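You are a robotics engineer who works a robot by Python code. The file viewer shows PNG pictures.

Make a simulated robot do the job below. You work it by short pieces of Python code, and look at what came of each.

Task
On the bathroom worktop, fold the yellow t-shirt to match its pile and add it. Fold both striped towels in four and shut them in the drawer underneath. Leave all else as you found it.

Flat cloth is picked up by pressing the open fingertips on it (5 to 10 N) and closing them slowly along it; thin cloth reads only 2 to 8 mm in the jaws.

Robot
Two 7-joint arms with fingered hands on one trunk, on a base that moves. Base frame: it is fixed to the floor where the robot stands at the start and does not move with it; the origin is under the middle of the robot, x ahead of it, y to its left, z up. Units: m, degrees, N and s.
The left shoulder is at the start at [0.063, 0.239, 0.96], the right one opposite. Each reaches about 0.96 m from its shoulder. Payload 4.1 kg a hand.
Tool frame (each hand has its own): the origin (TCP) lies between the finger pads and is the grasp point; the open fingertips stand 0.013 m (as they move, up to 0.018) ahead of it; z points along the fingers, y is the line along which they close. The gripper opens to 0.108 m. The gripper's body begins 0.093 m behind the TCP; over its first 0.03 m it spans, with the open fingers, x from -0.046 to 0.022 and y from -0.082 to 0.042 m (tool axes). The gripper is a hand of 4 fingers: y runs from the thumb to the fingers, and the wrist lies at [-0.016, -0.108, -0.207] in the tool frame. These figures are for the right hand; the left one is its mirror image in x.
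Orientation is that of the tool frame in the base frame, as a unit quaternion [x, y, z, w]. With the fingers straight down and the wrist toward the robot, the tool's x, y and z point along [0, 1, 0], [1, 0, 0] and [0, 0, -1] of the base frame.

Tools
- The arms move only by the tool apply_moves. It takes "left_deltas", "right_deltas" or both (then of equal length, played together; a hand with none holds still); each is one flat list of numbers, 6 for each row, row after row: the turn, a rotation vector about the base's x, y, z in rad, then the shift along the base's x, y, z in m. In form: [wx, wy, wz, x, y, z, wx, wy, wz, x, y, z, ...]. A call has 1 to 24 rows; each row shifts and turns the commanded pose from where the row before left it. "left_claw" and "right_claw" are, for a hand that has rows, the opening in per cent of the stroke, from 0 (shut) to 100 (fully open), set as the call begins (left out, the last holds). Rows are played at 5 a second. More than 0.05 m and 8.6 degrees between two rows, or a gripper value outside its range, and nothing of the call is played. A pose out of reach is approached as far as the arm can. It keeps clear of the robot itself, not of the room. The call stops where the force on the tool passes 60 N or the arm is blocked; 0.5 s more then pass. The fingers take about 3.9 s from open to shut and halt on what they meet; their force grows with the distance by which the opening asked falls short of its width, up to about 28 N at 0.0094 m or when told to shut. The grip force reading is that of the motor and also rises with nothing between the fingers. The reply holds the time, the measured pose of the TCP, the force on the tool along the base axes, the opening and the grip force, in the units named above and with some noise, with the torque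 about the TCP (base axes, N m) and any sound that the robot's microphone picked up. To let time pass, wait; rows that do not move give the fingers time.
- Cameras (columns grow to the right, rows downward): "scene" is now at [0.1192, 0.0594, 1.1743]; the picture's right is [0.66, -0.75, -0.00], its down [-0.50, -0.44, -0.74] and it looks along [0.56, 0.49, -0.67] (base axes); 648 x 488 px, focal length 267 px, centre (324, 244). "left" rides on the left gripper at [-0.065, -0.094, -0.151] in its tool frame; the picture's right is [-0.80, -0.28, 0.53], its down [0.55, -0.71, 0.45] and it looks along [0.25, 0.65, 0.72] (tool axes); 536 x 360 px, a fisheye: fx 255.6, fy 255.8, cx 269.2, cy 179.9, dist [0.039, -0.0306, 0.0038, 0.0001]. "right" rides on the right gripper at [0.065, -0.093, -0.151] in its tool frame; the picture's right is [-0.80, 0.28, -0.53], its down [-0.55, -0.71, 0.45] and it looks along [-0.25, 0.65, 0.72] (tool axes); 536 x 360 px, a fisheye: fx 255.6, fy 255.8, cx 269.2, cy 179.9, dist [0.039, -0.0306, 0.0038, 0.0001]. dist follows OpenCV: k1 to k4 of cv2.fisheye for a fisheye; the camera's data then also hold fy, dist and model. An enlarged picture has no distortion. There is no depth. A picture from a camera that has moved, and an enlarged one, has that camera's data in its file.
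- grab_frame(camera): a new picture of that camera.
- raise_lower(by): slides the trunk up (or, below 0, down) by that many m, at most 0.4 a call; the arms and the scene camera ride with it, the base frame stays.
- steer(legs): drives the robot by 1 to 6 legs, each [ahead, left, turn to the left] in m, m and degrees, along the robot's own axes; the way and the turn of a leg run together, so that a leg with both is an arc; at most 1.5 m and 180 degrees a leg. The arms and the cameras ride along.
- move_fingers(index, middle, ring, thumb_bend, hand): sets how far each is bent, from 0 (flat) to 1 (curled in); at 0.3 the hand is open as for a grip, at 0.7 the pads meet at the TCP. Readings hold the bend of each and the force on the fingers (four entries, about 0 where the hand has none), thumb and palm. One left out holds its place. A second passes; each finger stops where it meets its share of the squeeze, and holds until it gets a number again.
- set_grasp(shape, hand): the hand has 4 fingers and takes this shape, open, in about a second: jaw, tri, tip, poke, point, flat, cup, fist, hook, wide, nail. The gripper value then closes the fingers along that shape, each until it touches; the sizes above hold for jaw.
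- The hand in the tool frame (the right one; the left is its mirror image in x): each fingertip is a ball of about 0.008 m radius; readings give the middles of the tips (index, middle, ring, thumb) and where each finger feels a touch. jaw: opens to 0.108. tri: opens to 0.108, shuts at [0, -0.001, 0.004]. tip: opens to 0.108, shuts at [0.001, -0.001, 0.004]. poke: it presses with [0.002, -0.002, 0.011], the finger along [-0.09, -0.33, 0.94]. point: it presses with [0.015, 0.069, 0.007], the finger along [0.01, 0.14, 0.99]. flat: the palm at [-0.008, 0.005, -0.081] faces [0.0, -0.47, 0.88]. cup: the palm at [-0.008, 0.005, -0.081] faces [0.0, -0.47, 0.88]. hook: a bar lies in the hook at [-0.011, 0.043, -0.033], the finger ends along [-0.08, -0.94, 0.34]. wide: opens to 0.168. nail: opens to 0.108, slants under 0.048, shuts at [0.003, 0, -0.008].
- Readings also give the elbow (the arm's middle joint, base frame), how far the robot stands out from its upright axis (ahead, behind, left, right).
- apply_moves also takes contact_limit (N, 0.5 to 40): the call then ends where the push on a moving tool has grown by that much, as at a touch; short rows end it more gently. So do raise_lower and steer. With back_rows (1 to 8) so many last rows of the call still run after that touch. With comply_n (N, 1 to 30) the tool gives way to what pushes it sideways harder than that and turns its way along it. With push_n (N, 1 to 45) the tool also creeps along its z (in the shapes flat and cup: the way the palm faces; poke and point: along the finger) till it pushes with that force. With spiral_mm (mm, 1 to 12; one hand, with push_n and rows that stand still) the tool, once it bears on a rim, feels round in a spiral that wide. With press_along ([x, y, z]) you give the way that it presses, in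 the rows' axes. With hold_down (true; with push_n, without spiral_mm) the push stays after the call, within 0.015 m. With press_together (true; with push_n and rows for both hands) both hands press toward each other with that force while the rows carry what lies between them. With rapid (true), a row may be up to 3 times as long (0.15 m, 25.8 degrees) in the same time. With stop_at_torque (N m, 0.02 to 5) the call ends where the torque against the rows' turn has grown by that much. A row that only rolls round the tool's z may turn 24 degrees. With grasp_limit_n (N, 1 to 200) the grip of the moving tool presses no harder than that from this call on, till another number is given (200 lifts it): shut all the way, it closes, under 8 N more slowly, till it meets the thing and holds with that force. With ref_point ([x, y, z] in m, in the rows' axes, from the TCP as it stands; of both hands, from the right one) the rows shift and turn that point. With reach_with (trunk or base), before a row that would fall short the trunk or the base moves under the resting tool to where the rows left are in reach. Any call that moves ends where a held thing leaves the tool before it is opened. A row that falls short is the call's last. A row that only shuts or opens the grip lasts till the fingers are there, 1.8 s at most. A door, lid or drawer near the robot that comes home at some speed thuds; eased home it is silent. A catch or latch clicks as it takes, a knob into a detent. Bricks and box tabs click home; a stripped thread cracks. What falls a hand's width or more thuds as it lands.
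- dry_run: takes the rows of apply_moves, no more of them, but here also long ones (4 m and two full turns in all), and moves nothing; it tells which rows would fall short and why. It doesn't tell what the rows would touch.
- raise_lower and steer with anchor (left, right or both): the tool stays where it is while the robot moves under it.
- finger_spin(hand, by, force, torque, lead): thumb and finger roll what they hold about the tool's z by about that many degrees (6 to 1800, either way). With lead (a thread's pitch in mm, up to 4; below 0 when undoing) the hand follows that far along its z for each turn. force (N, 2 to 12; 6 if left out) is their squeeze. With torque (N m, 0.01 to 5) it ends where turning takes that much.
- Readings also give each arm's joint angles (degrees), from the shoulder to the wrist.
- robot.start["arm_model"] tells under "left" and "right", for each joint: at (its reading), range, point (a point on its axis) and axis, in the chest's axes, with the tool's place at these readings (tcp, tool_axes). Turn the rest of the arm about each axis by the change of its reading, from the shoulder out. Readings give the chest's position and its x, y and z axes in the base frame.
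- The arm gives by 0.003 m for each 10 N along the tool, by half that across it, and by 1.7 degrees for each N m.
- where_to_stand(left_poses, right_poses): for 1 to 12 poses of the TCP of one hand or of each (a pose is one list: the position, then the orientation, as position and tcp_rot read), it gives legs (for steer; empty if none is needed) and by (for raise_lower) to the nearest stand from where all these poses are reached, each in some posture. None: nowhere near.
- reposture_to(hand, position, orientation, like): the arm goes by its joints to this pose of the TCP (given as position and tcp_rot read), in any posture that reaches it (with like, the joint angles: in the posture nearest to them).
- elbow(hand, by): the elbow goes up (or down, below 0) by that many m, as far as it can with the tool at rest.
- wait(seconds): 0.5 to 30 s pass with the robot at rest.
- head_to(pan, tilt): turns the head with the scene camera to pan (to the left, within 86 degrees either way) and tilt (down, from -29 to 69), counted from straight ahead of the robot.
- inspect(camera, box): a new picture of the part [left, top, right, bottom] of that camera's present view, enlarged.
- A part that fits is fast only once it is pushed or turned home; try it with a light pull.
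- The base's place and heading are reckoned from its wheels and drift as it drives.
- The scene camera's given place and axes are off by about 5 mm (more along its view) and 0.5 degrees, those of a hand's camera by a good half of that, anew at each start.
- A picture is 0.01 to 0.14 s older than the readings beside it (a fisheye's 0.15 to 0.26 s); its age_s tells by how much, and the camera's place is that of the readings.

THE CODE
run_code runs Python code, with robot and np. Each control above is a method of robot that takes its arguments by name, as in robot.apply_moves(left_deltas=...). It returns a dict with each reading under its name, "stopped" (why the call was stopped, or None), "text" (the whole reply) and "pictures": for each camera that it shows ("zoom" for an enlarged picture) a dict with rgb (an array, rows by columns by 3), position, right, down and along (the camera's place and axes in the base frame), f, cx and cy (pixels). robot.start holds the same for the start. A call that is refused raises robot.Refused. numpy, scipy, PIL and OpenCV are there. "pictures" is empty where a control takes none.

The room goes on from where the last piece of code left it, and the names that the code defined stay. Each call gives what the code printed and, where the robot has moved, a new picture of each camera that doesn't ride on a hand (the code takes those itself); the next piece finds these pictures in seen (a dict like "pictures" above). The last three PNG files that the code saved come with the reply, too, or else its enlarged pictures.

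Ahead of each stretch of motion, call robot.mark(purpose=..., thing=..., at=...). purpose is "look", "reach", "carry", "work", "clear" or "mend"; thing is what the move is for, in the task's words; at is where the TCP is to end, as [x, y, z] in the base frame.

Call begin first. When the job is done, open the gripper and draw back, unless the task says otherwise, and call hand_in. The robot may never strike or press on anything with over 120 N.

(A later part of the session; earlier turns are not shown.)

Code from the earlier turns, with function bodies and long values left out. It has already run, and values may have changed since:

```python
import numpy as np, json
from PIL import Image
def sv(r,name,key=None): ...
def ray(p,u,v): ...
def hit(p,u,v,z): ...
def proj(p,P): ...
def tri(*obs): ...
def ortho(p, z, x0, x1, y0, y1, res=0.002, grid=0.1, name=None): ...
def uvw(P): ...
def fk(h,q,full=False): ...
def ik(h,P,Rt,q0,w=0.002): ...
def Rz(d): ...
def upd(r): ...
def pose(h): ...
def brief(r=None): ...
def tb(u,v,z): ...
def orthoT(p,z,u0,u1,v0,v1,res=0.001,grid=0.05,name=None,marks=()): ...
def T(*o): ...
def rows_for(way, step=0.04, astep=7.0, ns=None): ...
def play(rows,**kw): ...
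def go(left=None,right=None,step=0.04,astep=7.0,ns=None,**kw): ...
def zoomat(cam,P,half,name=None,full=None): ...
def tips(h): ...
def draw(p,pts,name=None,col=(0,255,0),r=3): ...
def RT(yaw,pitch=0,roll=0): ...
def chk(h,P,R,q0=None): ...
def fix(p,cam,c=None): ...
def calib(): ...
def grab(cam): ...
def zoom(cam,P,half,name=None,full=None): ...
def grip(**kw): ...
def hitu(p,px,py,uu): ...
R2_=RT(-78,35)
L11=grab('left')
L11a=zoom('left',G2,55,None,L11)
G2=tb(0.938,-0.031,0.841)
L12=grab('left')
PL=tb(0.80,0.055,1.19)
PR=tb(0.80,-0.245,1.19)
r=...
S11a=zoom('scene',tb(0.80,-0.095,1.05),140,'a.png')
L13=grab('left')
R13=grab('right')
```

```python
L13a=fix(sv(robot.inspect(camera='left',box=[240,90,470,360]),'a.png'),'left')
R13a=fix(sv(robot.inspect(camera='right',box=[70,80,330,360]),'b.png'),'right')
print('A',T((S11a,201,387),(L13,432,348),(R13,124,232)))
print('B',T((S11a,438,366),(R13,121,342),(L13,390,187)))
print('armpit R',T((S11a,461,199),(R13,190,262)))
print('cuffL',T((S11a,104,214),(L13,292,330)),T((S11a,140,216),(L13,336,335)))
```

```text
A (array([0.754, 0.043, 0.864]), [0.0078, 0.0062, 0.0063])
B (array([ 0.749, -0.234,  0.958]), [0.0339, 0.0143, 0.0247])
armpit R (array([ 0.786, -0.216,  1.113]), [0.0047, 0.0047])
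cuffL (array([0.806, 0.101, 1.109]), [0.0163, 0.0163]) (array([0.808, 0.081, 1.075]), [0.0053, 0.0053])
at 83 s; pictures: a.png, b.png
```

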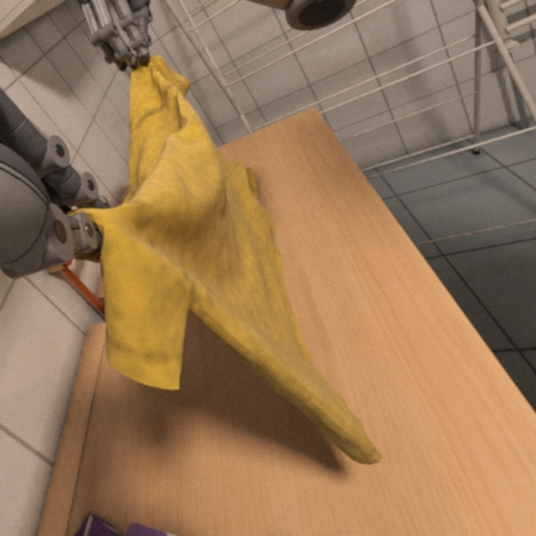

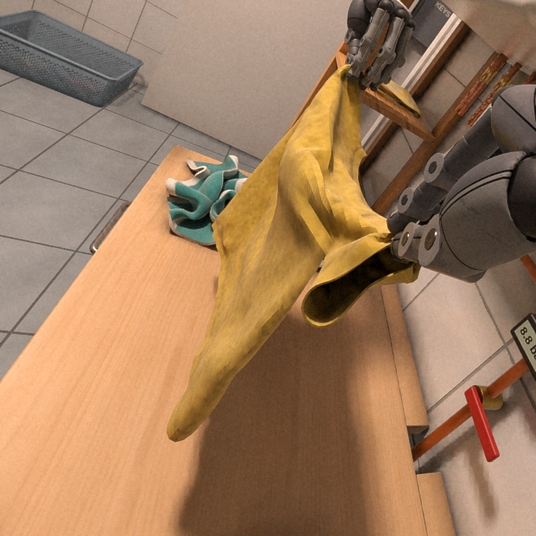

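```python
PL=tb(0.70,0.06,1.16);PR=tb(0.70,-0.27,1.16)
chk('left',PL,RT(-75,30));chk('right',PR,RT(75,30))
robot.mark(purpose='work',thing='yellow t-shirt, lay it flat face down',at=tb(1.0,0.06,0.83).tolist())
r=go(left=(PL,RT(-75,30)),right=(PR,RT(75,30)),step=0.015); brief()
S12=grab('scene'); S12a=zoom('scene',tb(0.70,-0.095,1.05),150,'a.png')
L14=grab('left'); R14=grab('right'); Image.fromarray(np.vstack([L14['rgb'],R14['rgb']])).save('b.png')
```

```text
left [0.7  0.06 1.16] q [25, 81, -15, 142, 112, -36, -20] err 0.0 0.0 elbow [0.433 0.505 1.24 ] wrist [0.665 0.255 1.285]
right [ 0.7  -0.27  1.16] q [20, 40, 12, 142, 98, -82, -10] err 0.0 0.0 elbow [ 0.478 -0.581  1.021] wrist [ 0.665 -0.465  1.285]
t 85.7 stopped None
  left [0.701 0.059 1.16 ] F [-0.1, -1.1, 0.7] open 0.0 grip 28.0 q [26, 82, -16, 143, 112, -34, -19] el [0.432 0.507 1.247]
  right [ 0.7  -0.27  1.16] F [0.4, 0.0, -0.1] open 0.0 grip 27.7 q [20, 40, 12, 142, 99, -81, -10] el [ 0.474 -0.583  1.023]
at 87 s; pictures: scene, a.png, b.png
```

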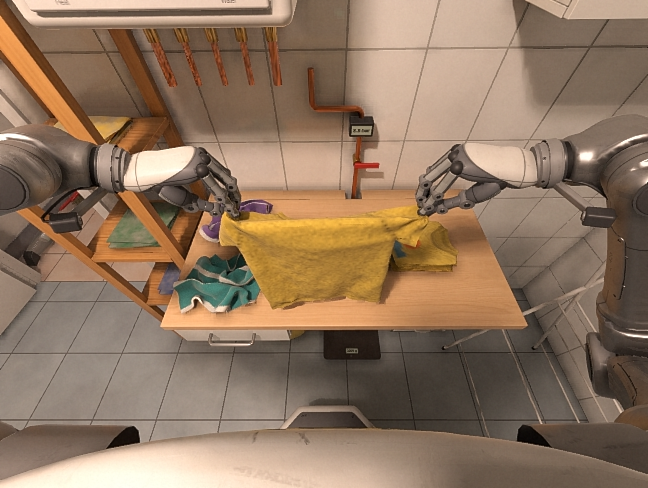

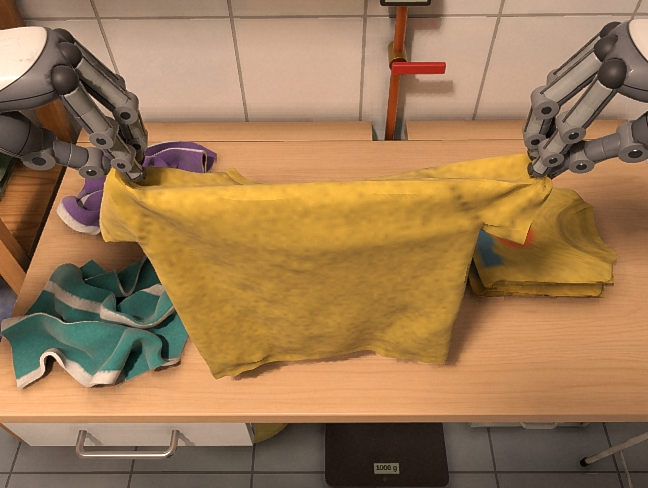

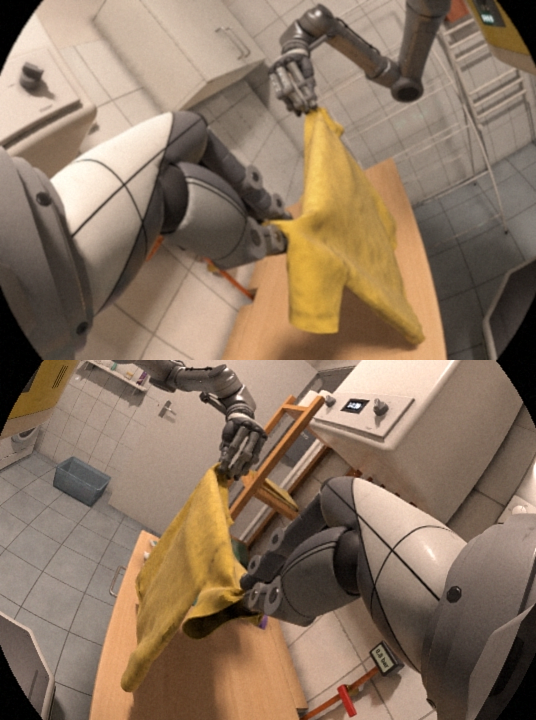

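```python
R14a=fix(sv(robot.inspect(camera='right',box=[110,80,290,340]),'a.png'),'right')
L14a=fix(sv(robot.inspect(camera='left',box=[250,90,450,350]),'b.png'),'left')
print('A',T((S12a,217,378),(L14,423,342)))
print('B',T((S12a,446,365),(R14,128,330)))
```

```text
A (array([0.659, 0.033, 0.847]), [0.0004, 0.0004])
B (array([ 0.67 , -0.23 ,  0.868]), [0.0068, 0.0068])
at 87 s; pictures: a.png, b.png
```

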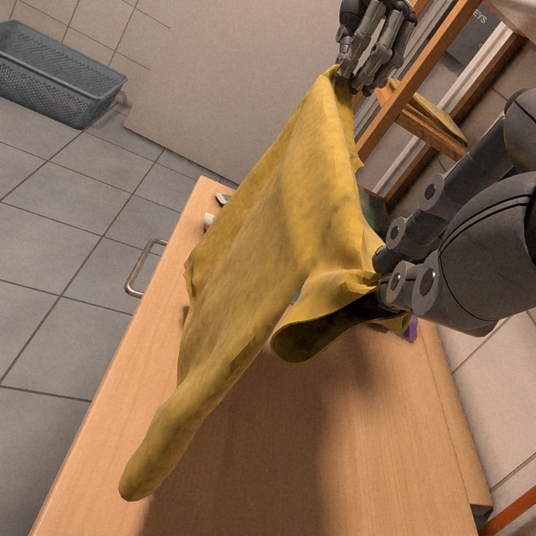

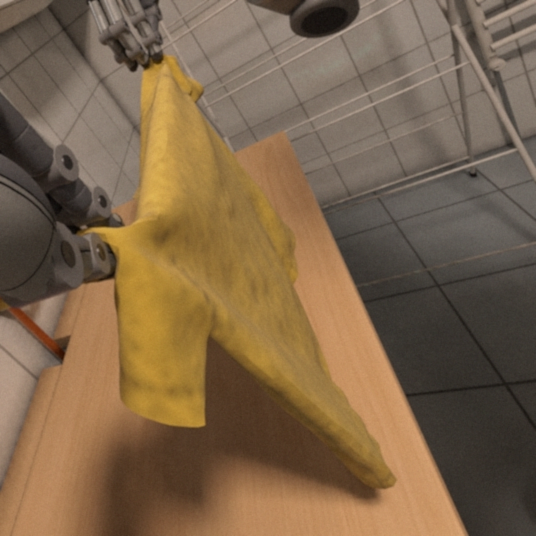

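```python
pts=[(0.705,1.11),(0.75,1.06),(0.92,0.915),(0.985,0.895)]
robot.mark(purpose='work',thing='yellow t-shirt, lay it flat face down',at=tb(0.985,0.06,0.895).tolist())
r=go(left=[(tb(u,0.06,z),RT(-78,30)) for u,z in pts],right=[(tb(u,-0.27,z),RT(78,30)) for u,z in pts],step=0.025); brief()
S13=grab('scene'); S13a=zoom('scene',tb(0.87,-0.095,0.83),95,'a.png')
L15=grab('left'); R15=grab('right'); Image.fromarray(np.vstack([L15['rgb'],R15['rgb']])).save('b.png')
R15a=zoom('right',tb(0.99,-0.1,0.86),70,'c.png',R15)
```

```text
t 91.8 stopped None
  left [0.985 0.061 0.894] F [-0.3, -0.6, 0.5] open 0.0 grip 28.0 q [46, 35, -30, 60, 113, -64, -76] el [0.62  0.303 1.089]
  right [ 0.985 -0.269  0.895] F [0.8, -2.3, 0.2] open 0.0 grip 27.8 q [42, 24, -6, 60, 90, -79, -73] el [ 0.611 -0.454  1.047]
at 96 s; pictures: scene, a.png, b.png, c.png
```

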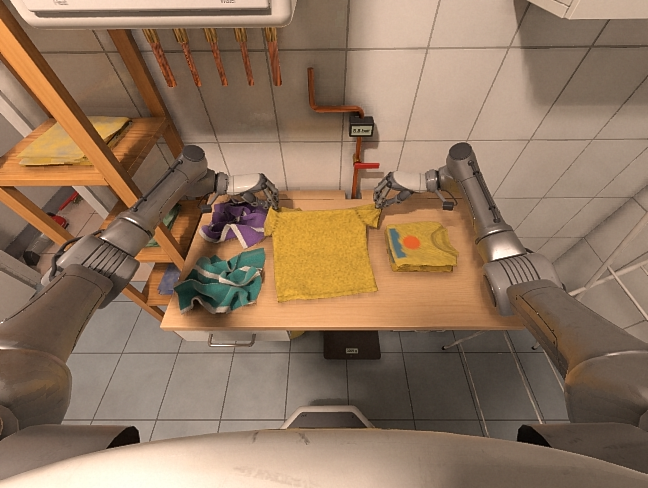

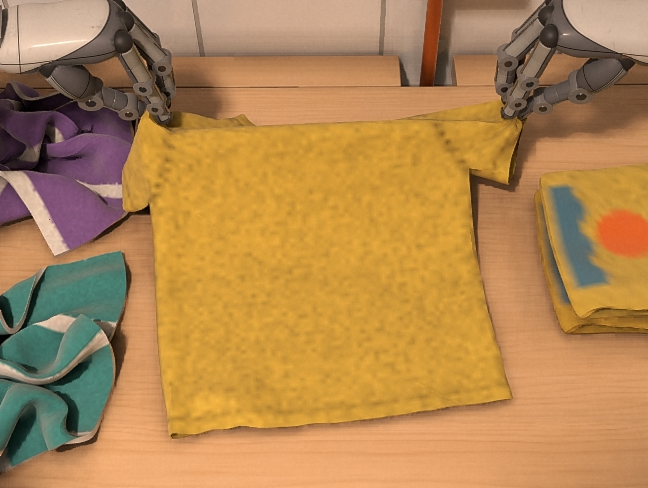

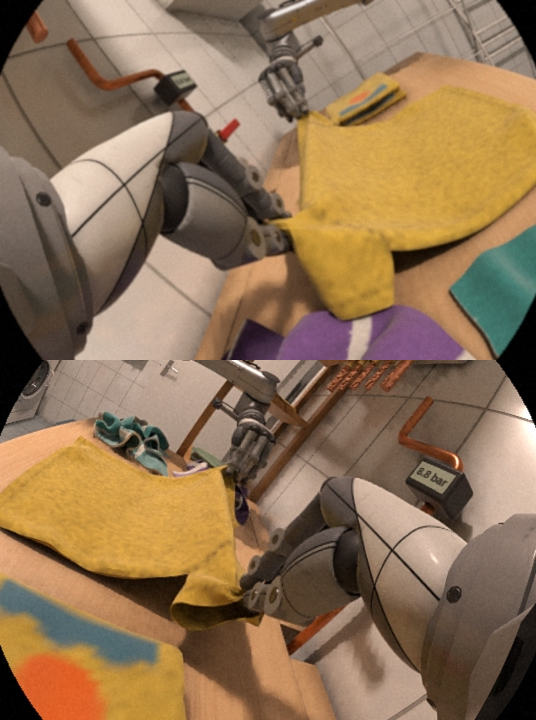

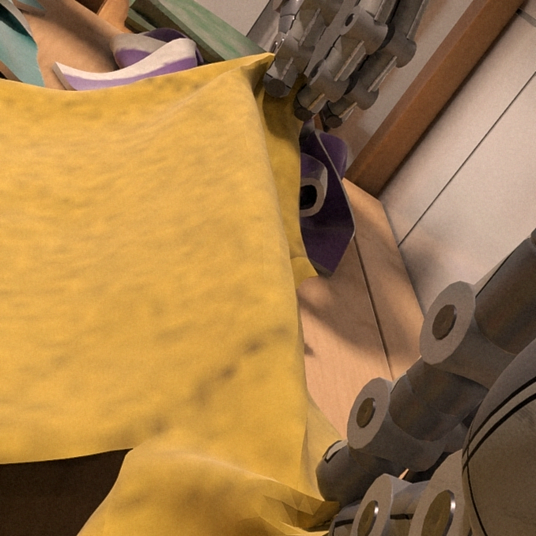

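```python
print('neck L',T((S13a,246,115),(R15a,318,273)))
print('ridge',T((S13a,165,127),(R15a,252,100)))
print('A',uvw(hit(S13a,170,438,0.803)),'B',uvw(hit(S13a,511,399,0.803)))
print('armpit R',T((S13a,470,169),(R15a,132,449)),'armpit L',T((S13a,150,204),(L15,393,250)))
print('cuff L',T((S13a,127,212),(L15,392,310)))
```

```text
neck L (array([ 1.031, -0.015,  0.837]), [0.0006, 0.0006])
ridge (array([0.972, 0.054, 0.877]), [0.0022, 0.0022])
A [0.699 0.032 0.803] B [ 0.732 -0.246  0.803]
armpit R (array([ 0.944, -0.228,  0.85 ]), [0.0004, 0.0004]) armpit L (array([0.915, 0.068, 0.836]), [0.0006, 0.0006])
cuff L (array([0.932, 0.097, 0.805]), [0.0003, 0.0003])
at 96 s; pictures: none, as the robot has not moved
```

```python
robot.mark(purpose='work',thing='yellow t-shirt, lay it flat face down',at=tb(0.955,0.055,0.822).tolist())
r=go(left=[(tb(0.975,0.06,0.86),RT(-78,25)),(tb(0.958,0.057,0.825),RT(-78,15))],right=[(tb(0.962,-0.268,0.865),RT(78,22)),(tb(0.94,-0.262,0.84),RT(78,10))],step=0.012); brief()
S14=grab('scene'); S14a=zoom('scene',tb(0.87,-0.095,0.81),95,'a.png')
orthoT(S14a,0.803,0.62,1.12,-0.35,0.17,res=0.0008,grid=0.05,name='b.png')
L16=grab('left'); R16=grab('right'); Image.fromarray(np.vstack([L16['rgb'],R16['rgb']])).save('c.png')
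```

```text
t 99.7 stopped None
  left [0.957 0.057 0.826] F [0.9, 0.1, 2.0] open 0.0 grip 27.7 q [45, 36, -42, 67, 101, -57, -65] el [0.614 0.306 1.083]
  right [ 0.939 -0.262  0.84 ] F [1.0, -0.4, 0.5] open 0.0 grip 27.4 q [36, 24, -17, 76, 73, -76, -58] el [ 0.58  -0.46   1.018]
at 100 s; pictures: scene, a.png, b.png, c.png
```

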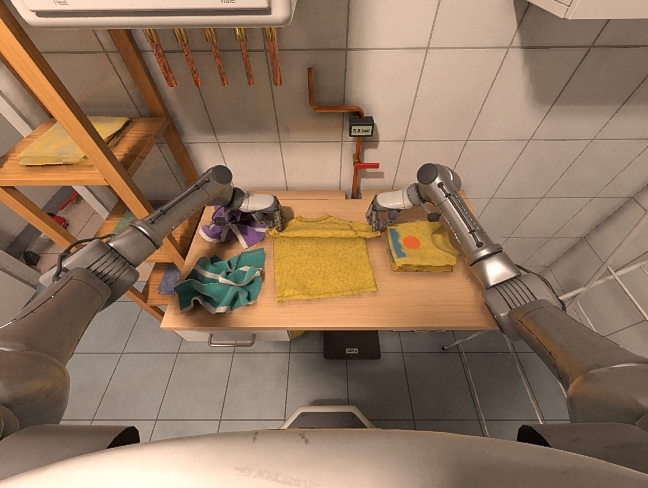

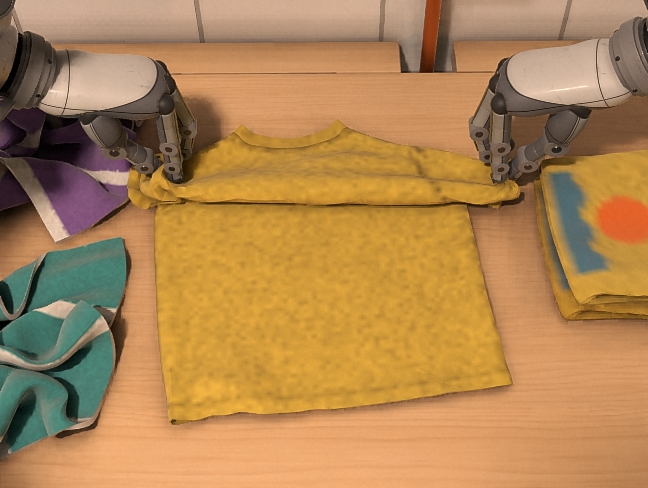

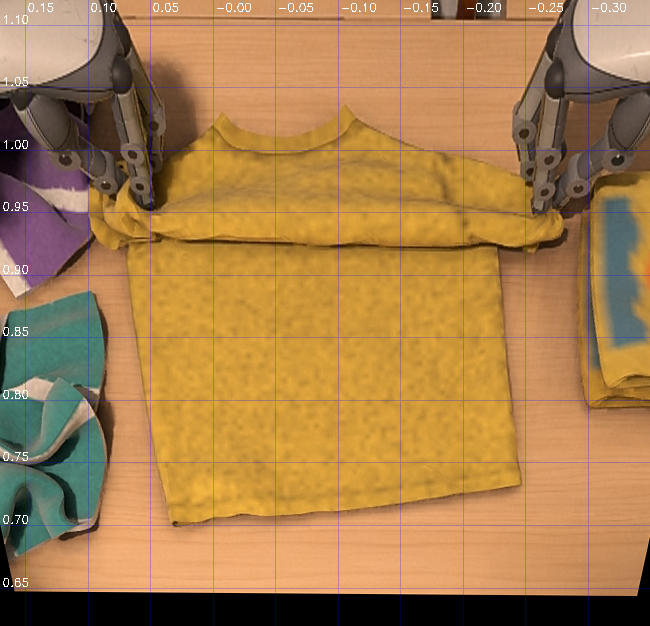

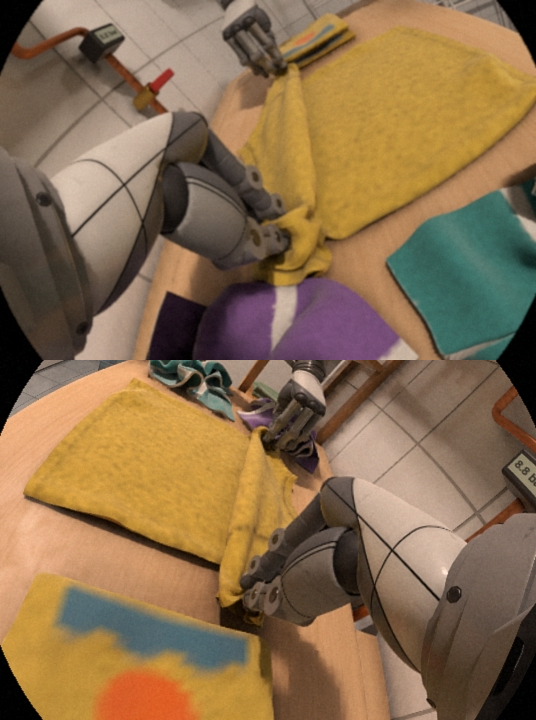

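```python
robot.mark(purpose='work',thing='yellow t-shirt, pull out the pleat',at=tb(1.02,0.035,0.824).tolist())
chk('left',tb(1.02,0.035,0.824),RT(-70,10))
r=go(left=[(tb(0.99,0.05,0.824),RT(-74,12)),(tb(1.02,0.035,0.824),RT(-70,10))],right=[(tb(0.968,-0.274,0.85),RT(75,10)),(tb(0.992,-0.287,0.86),RT(72,10))],step=0.012); brief()
S15=grab('scene'); S15a=zoom('scene',tb(0.88,-0.095,0.81),95,'a.png')
orthoT(S15a,0.803,0.62,1.14,-0.35,0.17,res=0.0008,grid=0.05,name='b.png')
L17=grab('left'); R17=grab('right'); Image.fromarray(np.vstack([L17['rgb'],R17['rgb']])).save('c.png')
```

```text
left [1.02  0.035 0.824] q [54, 27, -45, 49, 96, -54, -62] err 0.0 0.0 elbow [0.663 0.236 1.107] wrist [0.986 0.175 1.009]
t 101.4 stopped None
  left [1.02  0.034 0.824] F [-0.7, -0.4, 0.1] open 0.0 grip 28.0 q [54, 28, -45, 52, 95, -54, -60] el [0.657 0.242 1.105]
  right [ 0.992 -0.287  0.859] F [-1.1, -0.2, -1.0] open 0.0 grip 28.2 q [43, 24, -16, 65, 73, -74, -58] el [ 0.615 -0.452  1.05 ]
at 105 s; pictures: scene, a.png, b.png, c.png
```

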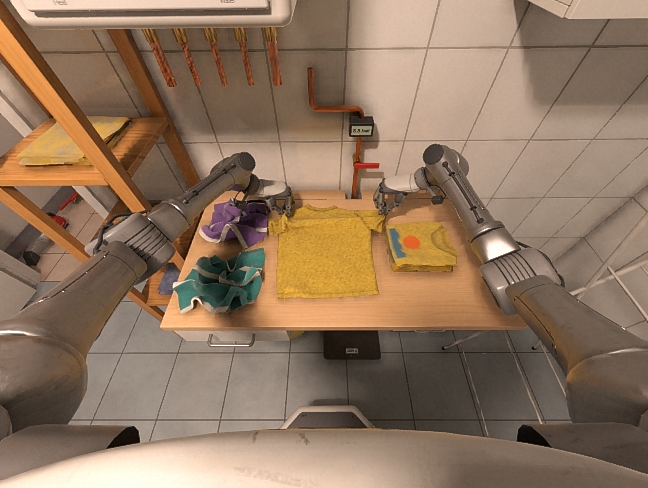

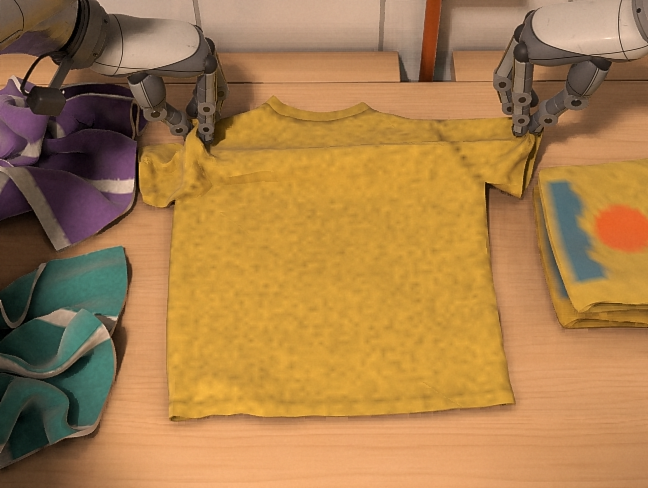

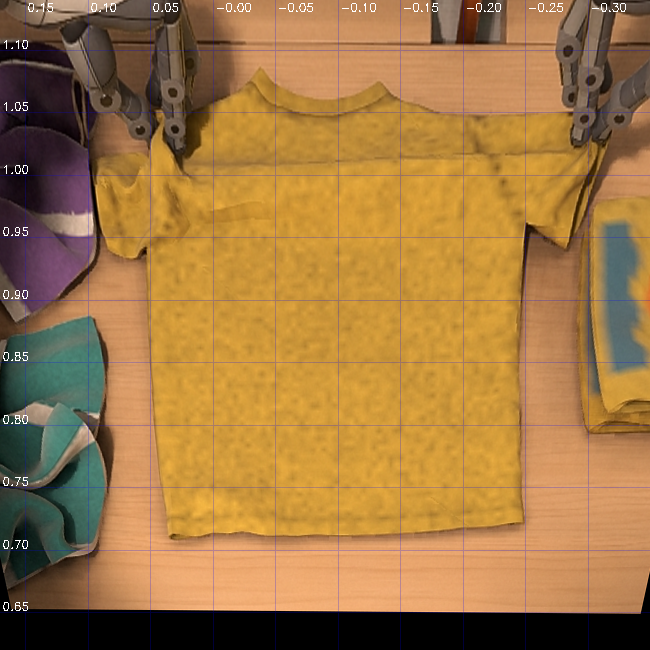

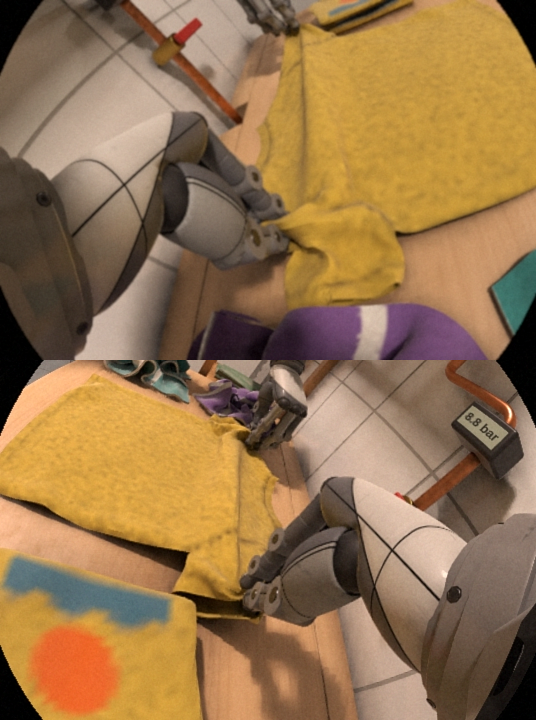

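```python
robot.mark(purpose='clear',thing='yellow t-shirt, left shoulder',at=tb(1.0,0.035,0.88).tolist())
r=grip(left=25)
GB=tb(0.741,-0.229,0.814); RB=RT(-87,0); chk('left',GB,RB)
robot.mark(purpose='reach',thing='yellow t-shirt, right hem corner',at=GB.tolist())
r=go(left=[(tb(1.012,0.04,0.87),RT(-70,10)),(tb(0.90,-0.07,0.92),RT(-78,5)),(tb(0.76,-0.21,0.875),RB),(GB+np.array([0,0,0.025]),RB)],step=[0.025,0.045,0.045,0.025]); brief()
L18=grab('left'); L18a=zoom('left',GB,60,None,L18)
tp=tips('left'); tp[:,2]=0.803; draw(L18a,tp,'a.png',r=8); print([uvw(t) for t in tp])
S16=grab('scene'); S16a=zoom('scene',tb(0.88,-0.095,0.81),95,'b.png')
```

```text
left [ 0.741 -0.229  0.814] q [37, 13, -58, 99, 48, -66, -15] err 0.0 0.0 elbow [0.574 0.171 0.986] wrist [ 0.752 -0.12   1.021]
t 111.0 stopped None
  left [ 0.74  -0.228  0.84 ] F [0.4, 0.4, 0.7] open 0.0278 grip 0.1 q [48, 20, -70, 103, 52, -57, -3] el [0.626 0.202 1.045]
  right [ 0.992 -0.288  0.859] F [-0.2, 0.6, -0.6] open 0.0 grip 28.2 q [43, 24, -16, 64, 73, -74, -58] el [ 0.615 -0.451  1.051]
[array([ 0.732, -0.25 ,  0.803]), array([ 0.751, -0.249,  0.803]), array([ 0.768, -0.249,  0.803]), array([ 0.74 , -0.206,  0.803])]
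at 111 s; pictures: scene, a.png, b.png
```

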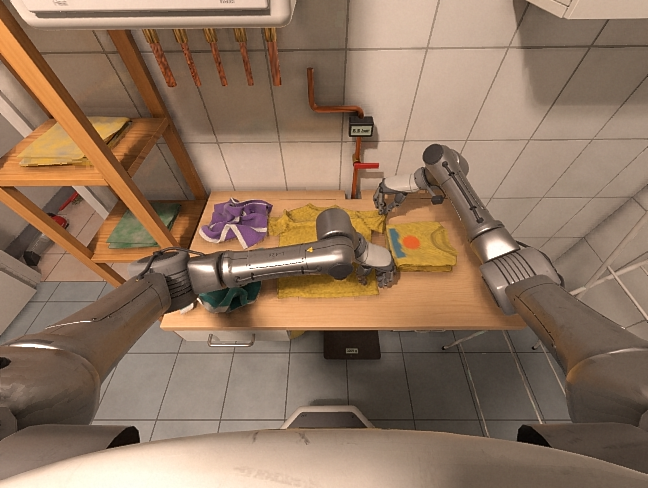

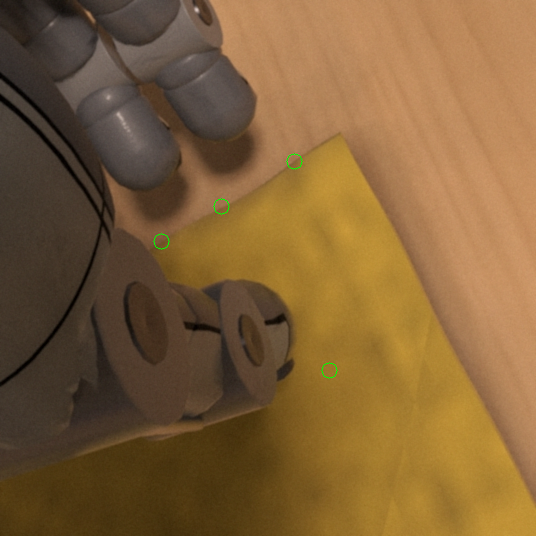

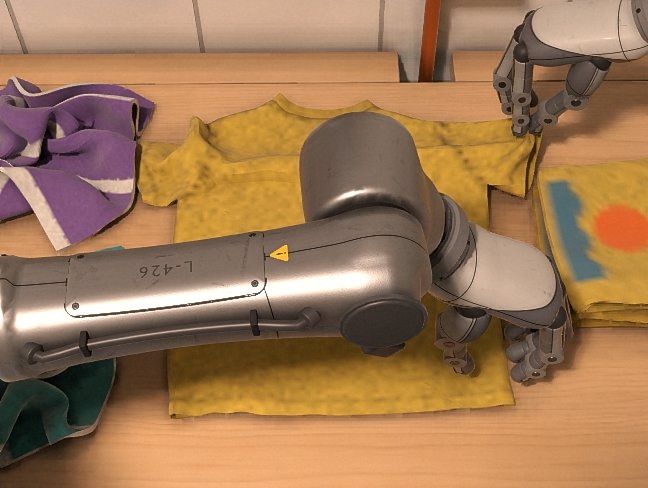

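```python
def pinch(targets,opening,push=6,shift=0.0,zt=0.816,nrows=5):
    # targets {hand:(P,R)}: come down, press, then close; shift: how far the hand goes along its own y while closing
    way={h:[(np.array([P[0],P[1],zt]),R)] for h,(P,R) in targets.items()}
    play(rows_for(way,0.012))
    r=grip(n=3,push_n=push,**{h:opening for h in targets})
    a={}
    for h,(P,R) in targets.items():
        s=shift[h] if isinstance(shift,dict) else shift
        d=R[:,1].copy(); d[2]=0; d=d/np.linalg.norm(d)*s/nrows
        a[h+'_deltas']=list(np.tile(np.r_[0,0,0,d],nrows))+[0.]*18; a[h+'_claw']=0
    r=upd(robot.apply_moves(push_n=push,**a)); brief()
    for h in targets: print(h,r[h+'_fingertips'])
    return r
GB=tb(0.741,-0.230,0.814)
r=pinch({'left':(GB,RB)},25,shift=-0.010)
L19=grab('left'); L19a=zoom('left',pose('left')[0],60,'a.png',L19)
```

```text
t 115.3 stopped None
  left [ 0.741 -0.22   0.814] F [0.2, -0.7, 5.2] open 0.0 grip 27.7 q [46, 20, -71, 101, 52, -55, -5] el [0.619 0.206 1.037]
  right [ 0.992 -0.288  0.86 ] F [-0.2, 0.5, -0.6] open 0.0 grip 27.6 q [43, 24, -16, 64, 73, -74, -58] el [ 0.615 -0.451  1.051]
left [[-0.009, 0.0024, 0.0046], [0.0097, -0.0011, 0.0032], [0.0268, 0.0003, 0.0019], [-0.0007, -0.0057, 0.0032]]
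at 116 s; pictures: scene, a.png
```

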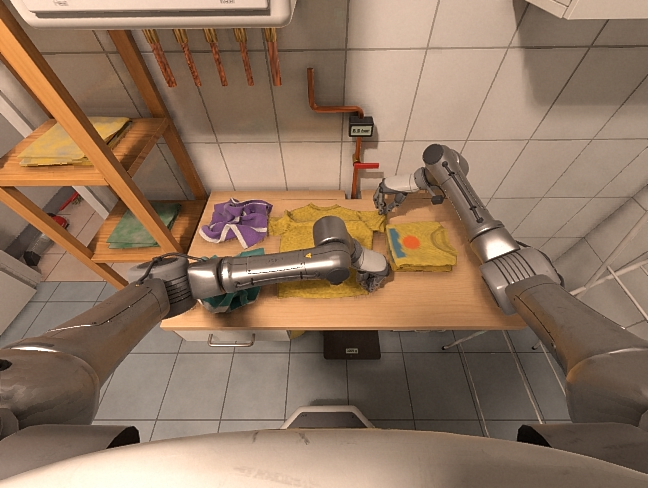

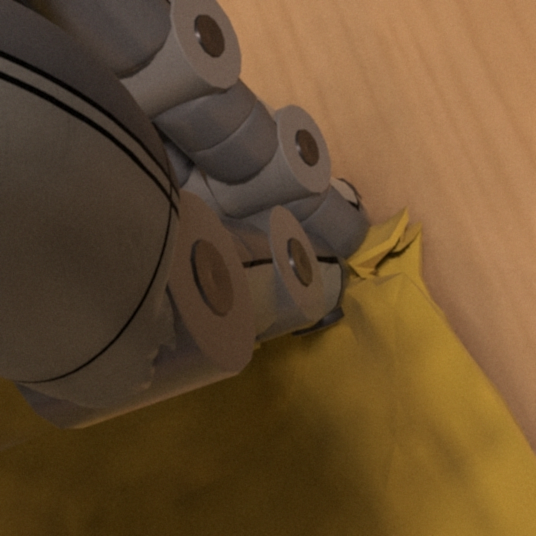

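```python
Lw=[(tb(0.741,-0.214,0.838),RT(-87,8)),(tb(0.74,-0.195,0.852),RT(-87,18)),(tb(0.739,-0.172,0.846),RT(-87,28)),(tb(0.738,-0.158,0.826),RT(-87,33))]
Rw=[(tb(0.991,-0.25,0.90),RT(76,5)),(tb(0.988,-0.18,0.925),RT(80,0)),(tb(0.984,-0.105,0.895),RT(84,-8)),(tb(0.98,-0.063,0.832),RT(86,-12))]
chk('left',*Lw[-1]);chk('right',*Rw[-1]);chk('right',*Rw[1])
```

```text
left [ 0.738 -0.158  0.826] q [25, 30, -49, 105, 86, -39, -52] err 0.0 0.0 elbow [0.507 0.293 0.98 ] wrist [0.744 0.046 0.941]
right [ 0.98  -0.063  0.832] q [66, -1, -38, 30, 62, -70, -56] err 0.0 0.0 elbow [ 0.678 -0.242  1.135] wrist [ 0.992 -0.127  1.057]
right [ 0.988 -0.18   0.925] q [53, 18, -25, 67, 66, -82, -47] err 0.0 0.0 elbow [ 0.661 -0.393  1.086] wrist [ 0.985 -0.289  1.132]
at 116 s; pictures: none, as the robot has not moved
```

```python
Rw=[(tb(0.991,-0.25,0.90),RT(73,6)),(tb(0.988,-0.18,0.925),RT(75,2)),(tb(0.984,-0.105,0.895),RT(77,-2)),(tb(0.98,-0.063,0.832),RT(78,-5))]
chk('right',*Rw[-1])
robot.mark(purpose='work',thing='yellow t-shirt, fold the right side in',at=Rw[-1][0].tolist())
r=go(left=Lw,right=Rw,step=0.02); brief()
S17=grab('scene'); S17a=zoom('scene',tb(0.88,-0.095,0.81),95,'a.png')
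L20=grab('left'); R20=grab('right'); Image.fromarray(np.vstack([L20['rgb'],R20['rgb']])).save('b.png')
```

```text
right [ 0.98  -0.063  0.832] q [58, 3, -33, 46, 57, -68, -46] err 0.0 0.0 elbow [ 0.662 -0.284  1.089] wrist [ 0.977 -0.154  1.048]
t 120.2 stopped None
  left [ 0.737 -0.158  0.823] F [0.2, -0.5, 1.8] open 0.0 grip 3.3 q [33, 36, -62, 105, 93, -26, -51] el [0.548 0.32  1.024]
  right [ 0.98  -0.062  0.832] F [-0.5, 0.2, 0.2] open 0.0 grip 27.8 q [57, 4, -34, 48, 58, -69, -45] el [ 0.66  -0.289  1.088]
at 120 s; pictures: scene, a.png, b.png
```

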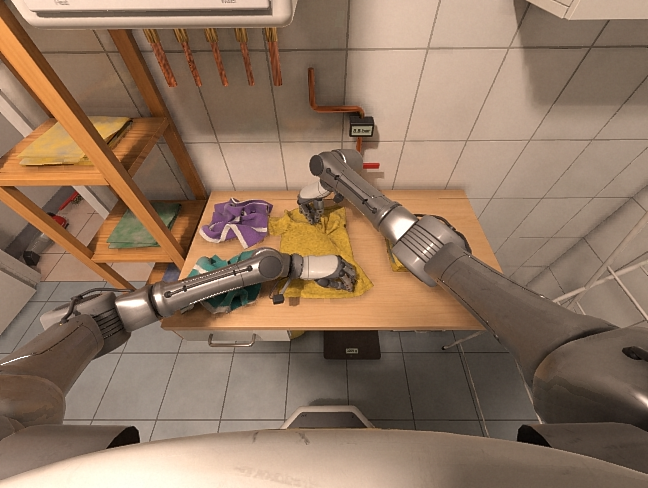

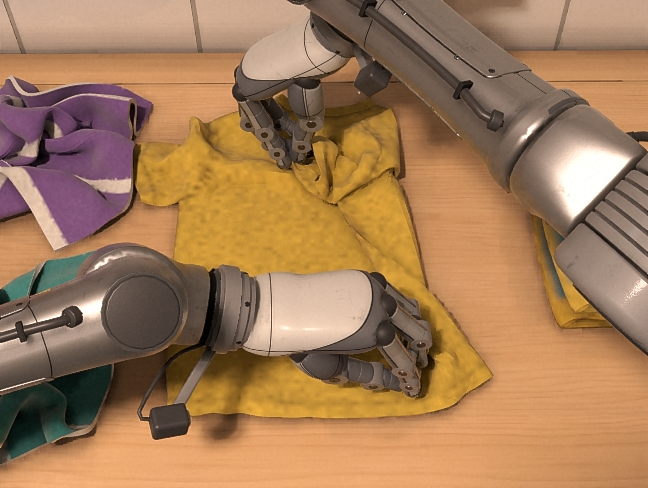

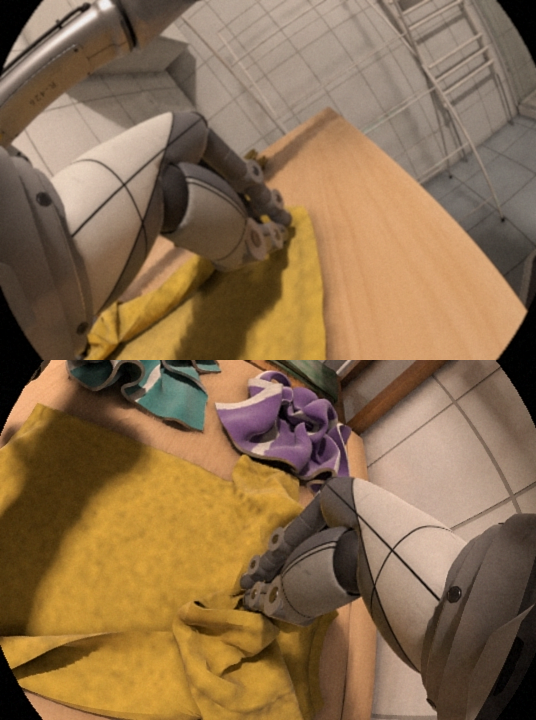

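```python
robot.mark(purpose='mend',thing='yellow t-shirt, right hem corner',at=tb(0.745,-0.19,0.875).tolist())
r=go(left=[(tb(0.738,-0.152,0.85),RT(-87,28)),(tb(0.745,-0.19,0.875),RT(-87,8))],step=0.025,left_claw=45); brief()
S18=grab('scene'); S18a=zoom('scene',tb(0.88,-0.12,0.81),85,'a.png')
L21=grab('left'); L21a=zoom('left',tb(0.78,-0.19,0.805),85,'b.png',L21)
R21=grab('right'); R21a=fix(sv(robot.inspect(camera='right',box=[0,170,340,360]),'c.png'),'right')
```

```text
t 121.8 stopped None
  left [ 0.746 -0.19   0.876] F [1.0, 0.1, 0.0] open 0.0478 grip 0.0 q [47, 30, -68, 111, 58, -49, -5] el [0.623 0.265 1.066]
  right [ 0.98  -0.062  0.833] F [-1.9, -0.3, -0.9] open 0.0 grip 27.9 q [57, 4, -34, 48, 58, -69, -45] el [ 0.661 -0.288  1.089]
at 122 s; pictures: scene, a.png, b.png, c.png
```

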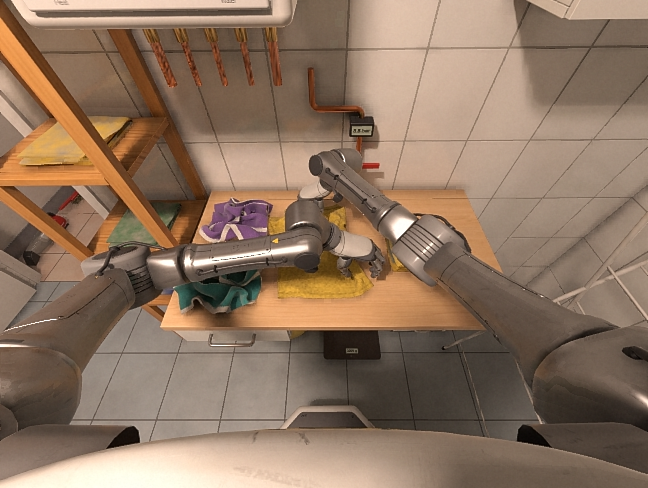

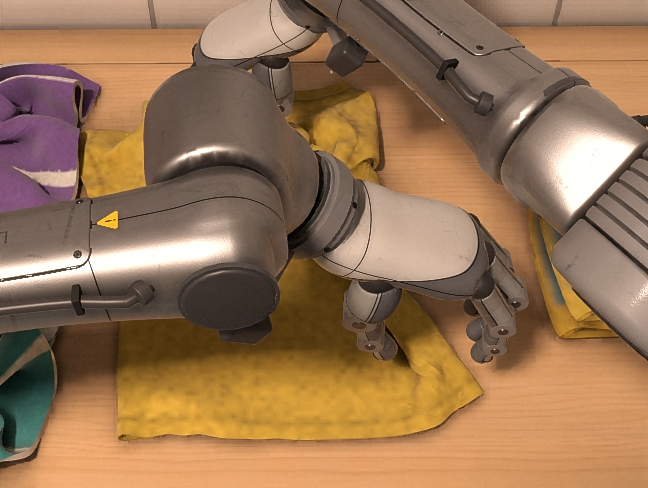

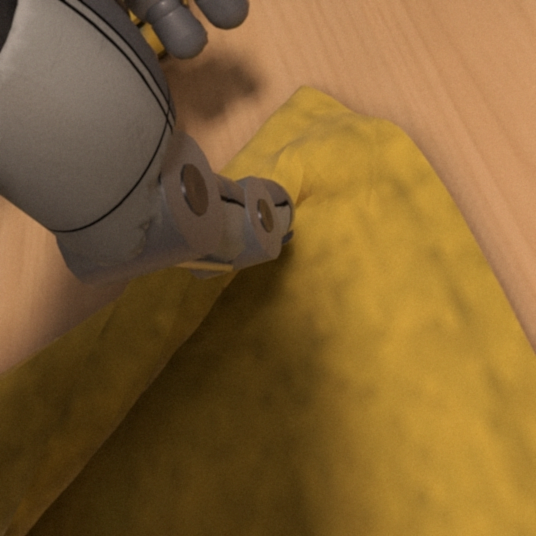

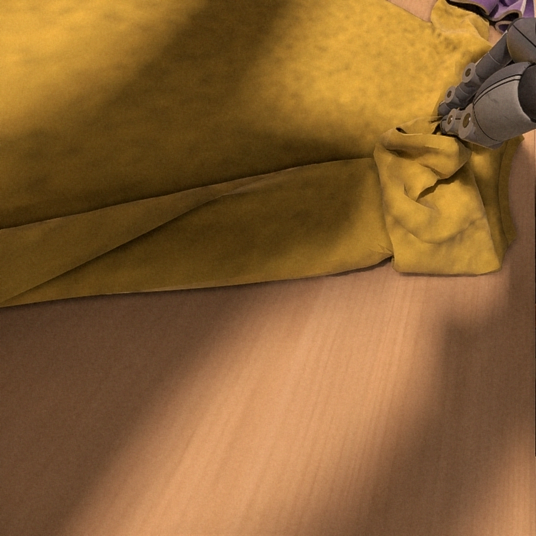

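```python
print('B',T((S18a,484,394),(L21a,302,86)),T((S17a,493,376),(L21a,302,86)))
print('hem kink',T((S18a,440,427),(L21a,392,123)))
print('seam',[uvw(hit(R21a,*p,0.803)) for p in [(0,305),(200,288),(390,262),(490,275)]])
print('seam top',[uvw(hit(R21a,*p,0.812)) for p in [(0,230),(230,182),(372,158)]])
L21b=zoom('left',tb(0.745,-0.21,0.81),42,'a.png',L21)
S18b=zoom('scene',tb(0.76,-0.19,0.81),40,'b.png')
orthoT(S17a,0.806,0.66,1.12,-0.3,0.12,res=0.0007,grid=0.02,name='c.png');
```

```text
B (array([ 0.747, -0.237,  0.802]), [0.0006, 0.0006]) (array([ 0.747, -0.236,  0.803]), [0.0001, 0.0001])
hem kink (array([ 0.719, -0.201,  0.805]), [0.0001, 0.0001])
seam [array([ 0.814, -0.19 ,  0.803]), array([ 0.871, -0.184,  0.803]), array([ 0.964, -0.169,  0.803]), array([ 1.051, -0.173,  0.803])]
seam top [array([ 0.801, -0.166,  0.812]), array([ 0.859, -0.138,  0.812]), array([ 0.927, -0.109,  0.812])]
at 122 s; pictures: a.png, b.png, c.png
```

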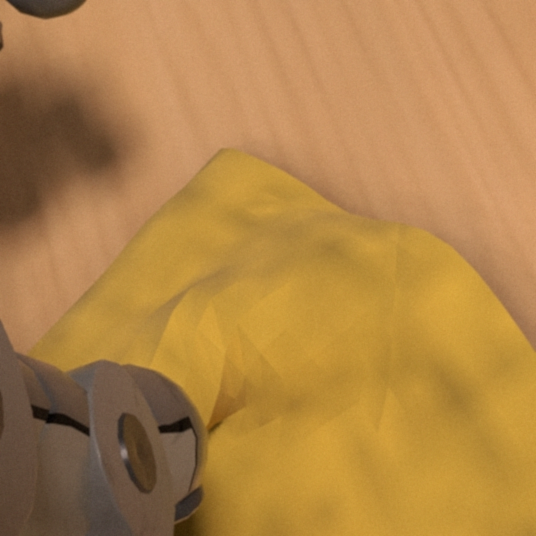

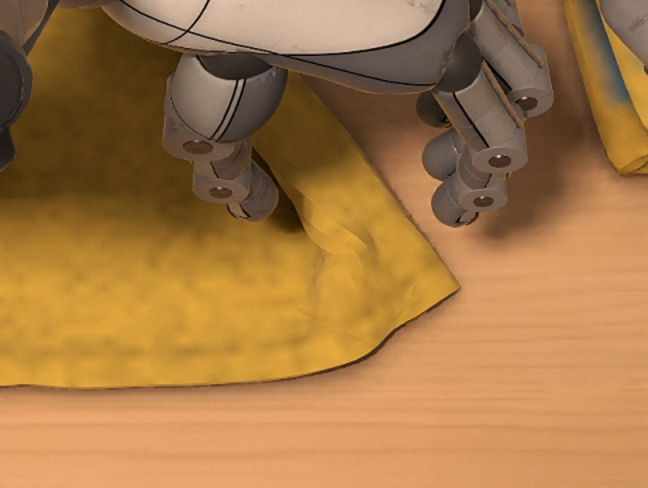

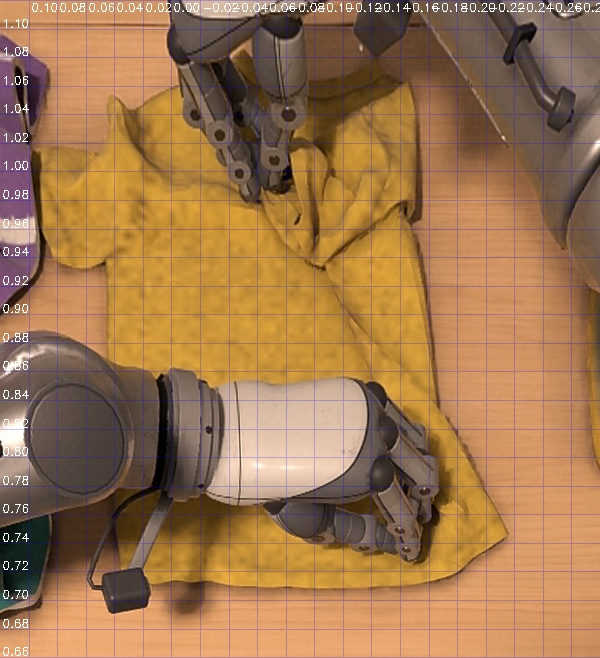

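```python
GB=tb(0.7495,-0.2012,0.816); RB=RT(-60,0)
robot.mark(purpose='mend',thing='yellow t-shirt, right hem corner',at=GB.tolist())
r=go(left=(GB+np.array([0,0,0.02]),RB),step=0.02,left_claw=35)
r=pinch({'left':(GB,RB)},35,shift=-0.010,push=7)
L22a=zoom('left',pose('left')[0],60,'a.png')
r=go(left=(tb(0.742,-0.183,0.84),RT(-70,8)),step=0.012); brief()
L23a=zoom('left',pose('left')[0],70,'b.png')
```

```text
t 127.7 stopped None
  left [ 0.745 -0.192  0.814] F [0.2, 0.1, 7.7] open 0.0 grip 28.4 q [36, 21, -68, 107, 26, -62, 24] el [0.569 0.222 0.994]
  right [ 0.98  -0.063  0.833] F [-1.4, -0.8, -1.4] open 0.0 grip 27.9 q [57, 4, -34, 48, 58, -69, -45] el [ 0.661 -0.287  1.089]
left [[-0.0069, 0.0036, 0.0043], [0.0089, 0.0031, 0.0052], [0.0258, 0.0001, 0.0006], [0.0003, -0.0118, 0.0035]]
t 130.6 stopped None
  left [ 0.742 -0.183  0.837] F [1.6, 0.2, 0.2] open 0.0 grip 28.2 q [36, 27, -68, 112, 34, -51, 14] el [0.569 0.263 1.009]
  right [ 0.98  -0.062  0.832] F [-0.6, -1.8, -1.2] open 0.0 grip 28.3 q [57, 4, -34, 48, 58, -69, -45] el [ 0.661 -0.288  1.089]
at 132 s; pictures: scene, a.png, b.png
```

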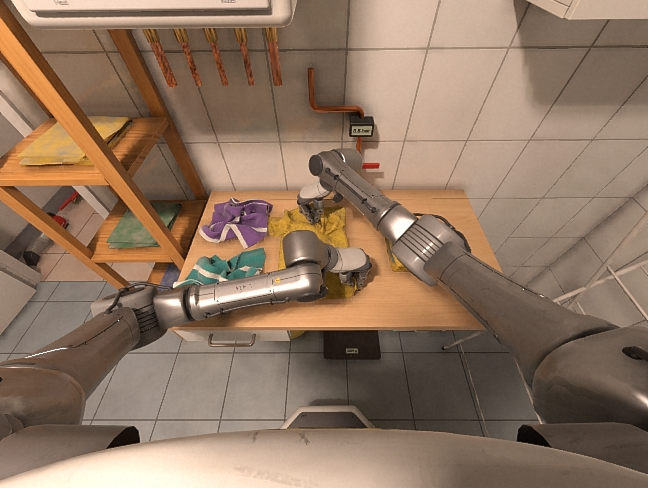

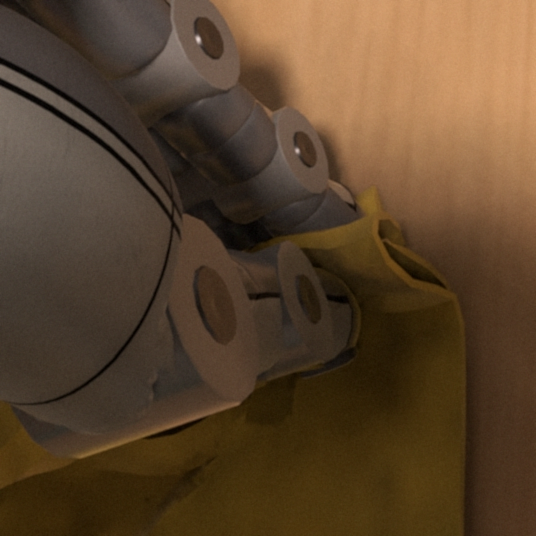

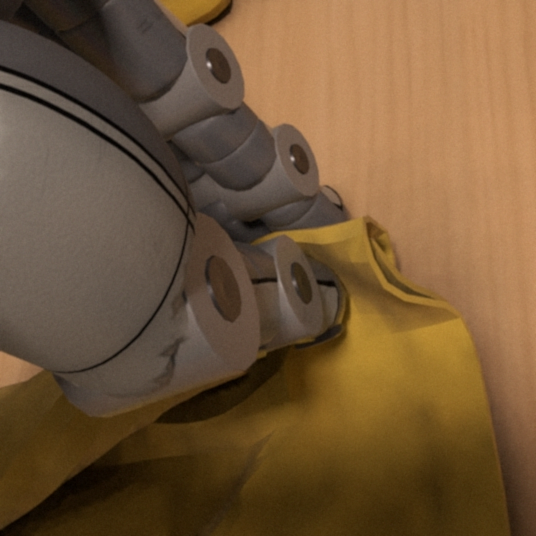

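```python
robot.mark(purpose='work',thing='yellow t-shirt, fold the right side in',at=tb(0.739,-0.143,0.824).tolist())
r=go(left=[(tb(0.741,-0.16,0.842),RT(-80,20)),(tb(0.739,-0.143,0.824),RT(-86,32))],right=[(tb(0.98,-0.055,0.832),RT(78,-5)),(tb(0.98,-0.048,0.828),RT(78,-5))],step=0.012); brief()
S19=grab('scene'); S19a=zoom('scene',tb(0.88,-0.095,0.81),85,'a.png')
L24a=zoom('left',pose('left')[0],80,'b.png')
R24=grab('right'); R24a=fix(sv(robot.inspect(camera='right',box=[0,170,340,360]),'c.png'),'right')
```

```text
t 134.5 stopped None
  left [ 0.741 -0.143  0.823] F [-0.8, -0.3, 0.4] open 0.0 grip 27.9 q [67, 40, -111, 107, 84, 18, -23] el [0.669 0.298 1.182]
  right [ 0.98  -0.048  0.828] F [-1.2, -0.3, 0.5] open 0.0 grip 27.7 q [58, 2, -34, 46, 58, -67, -45] el [ 0.66  -0.276  1.091]
at 139 s; pictures: scene, a.png, b.png, c.png
```

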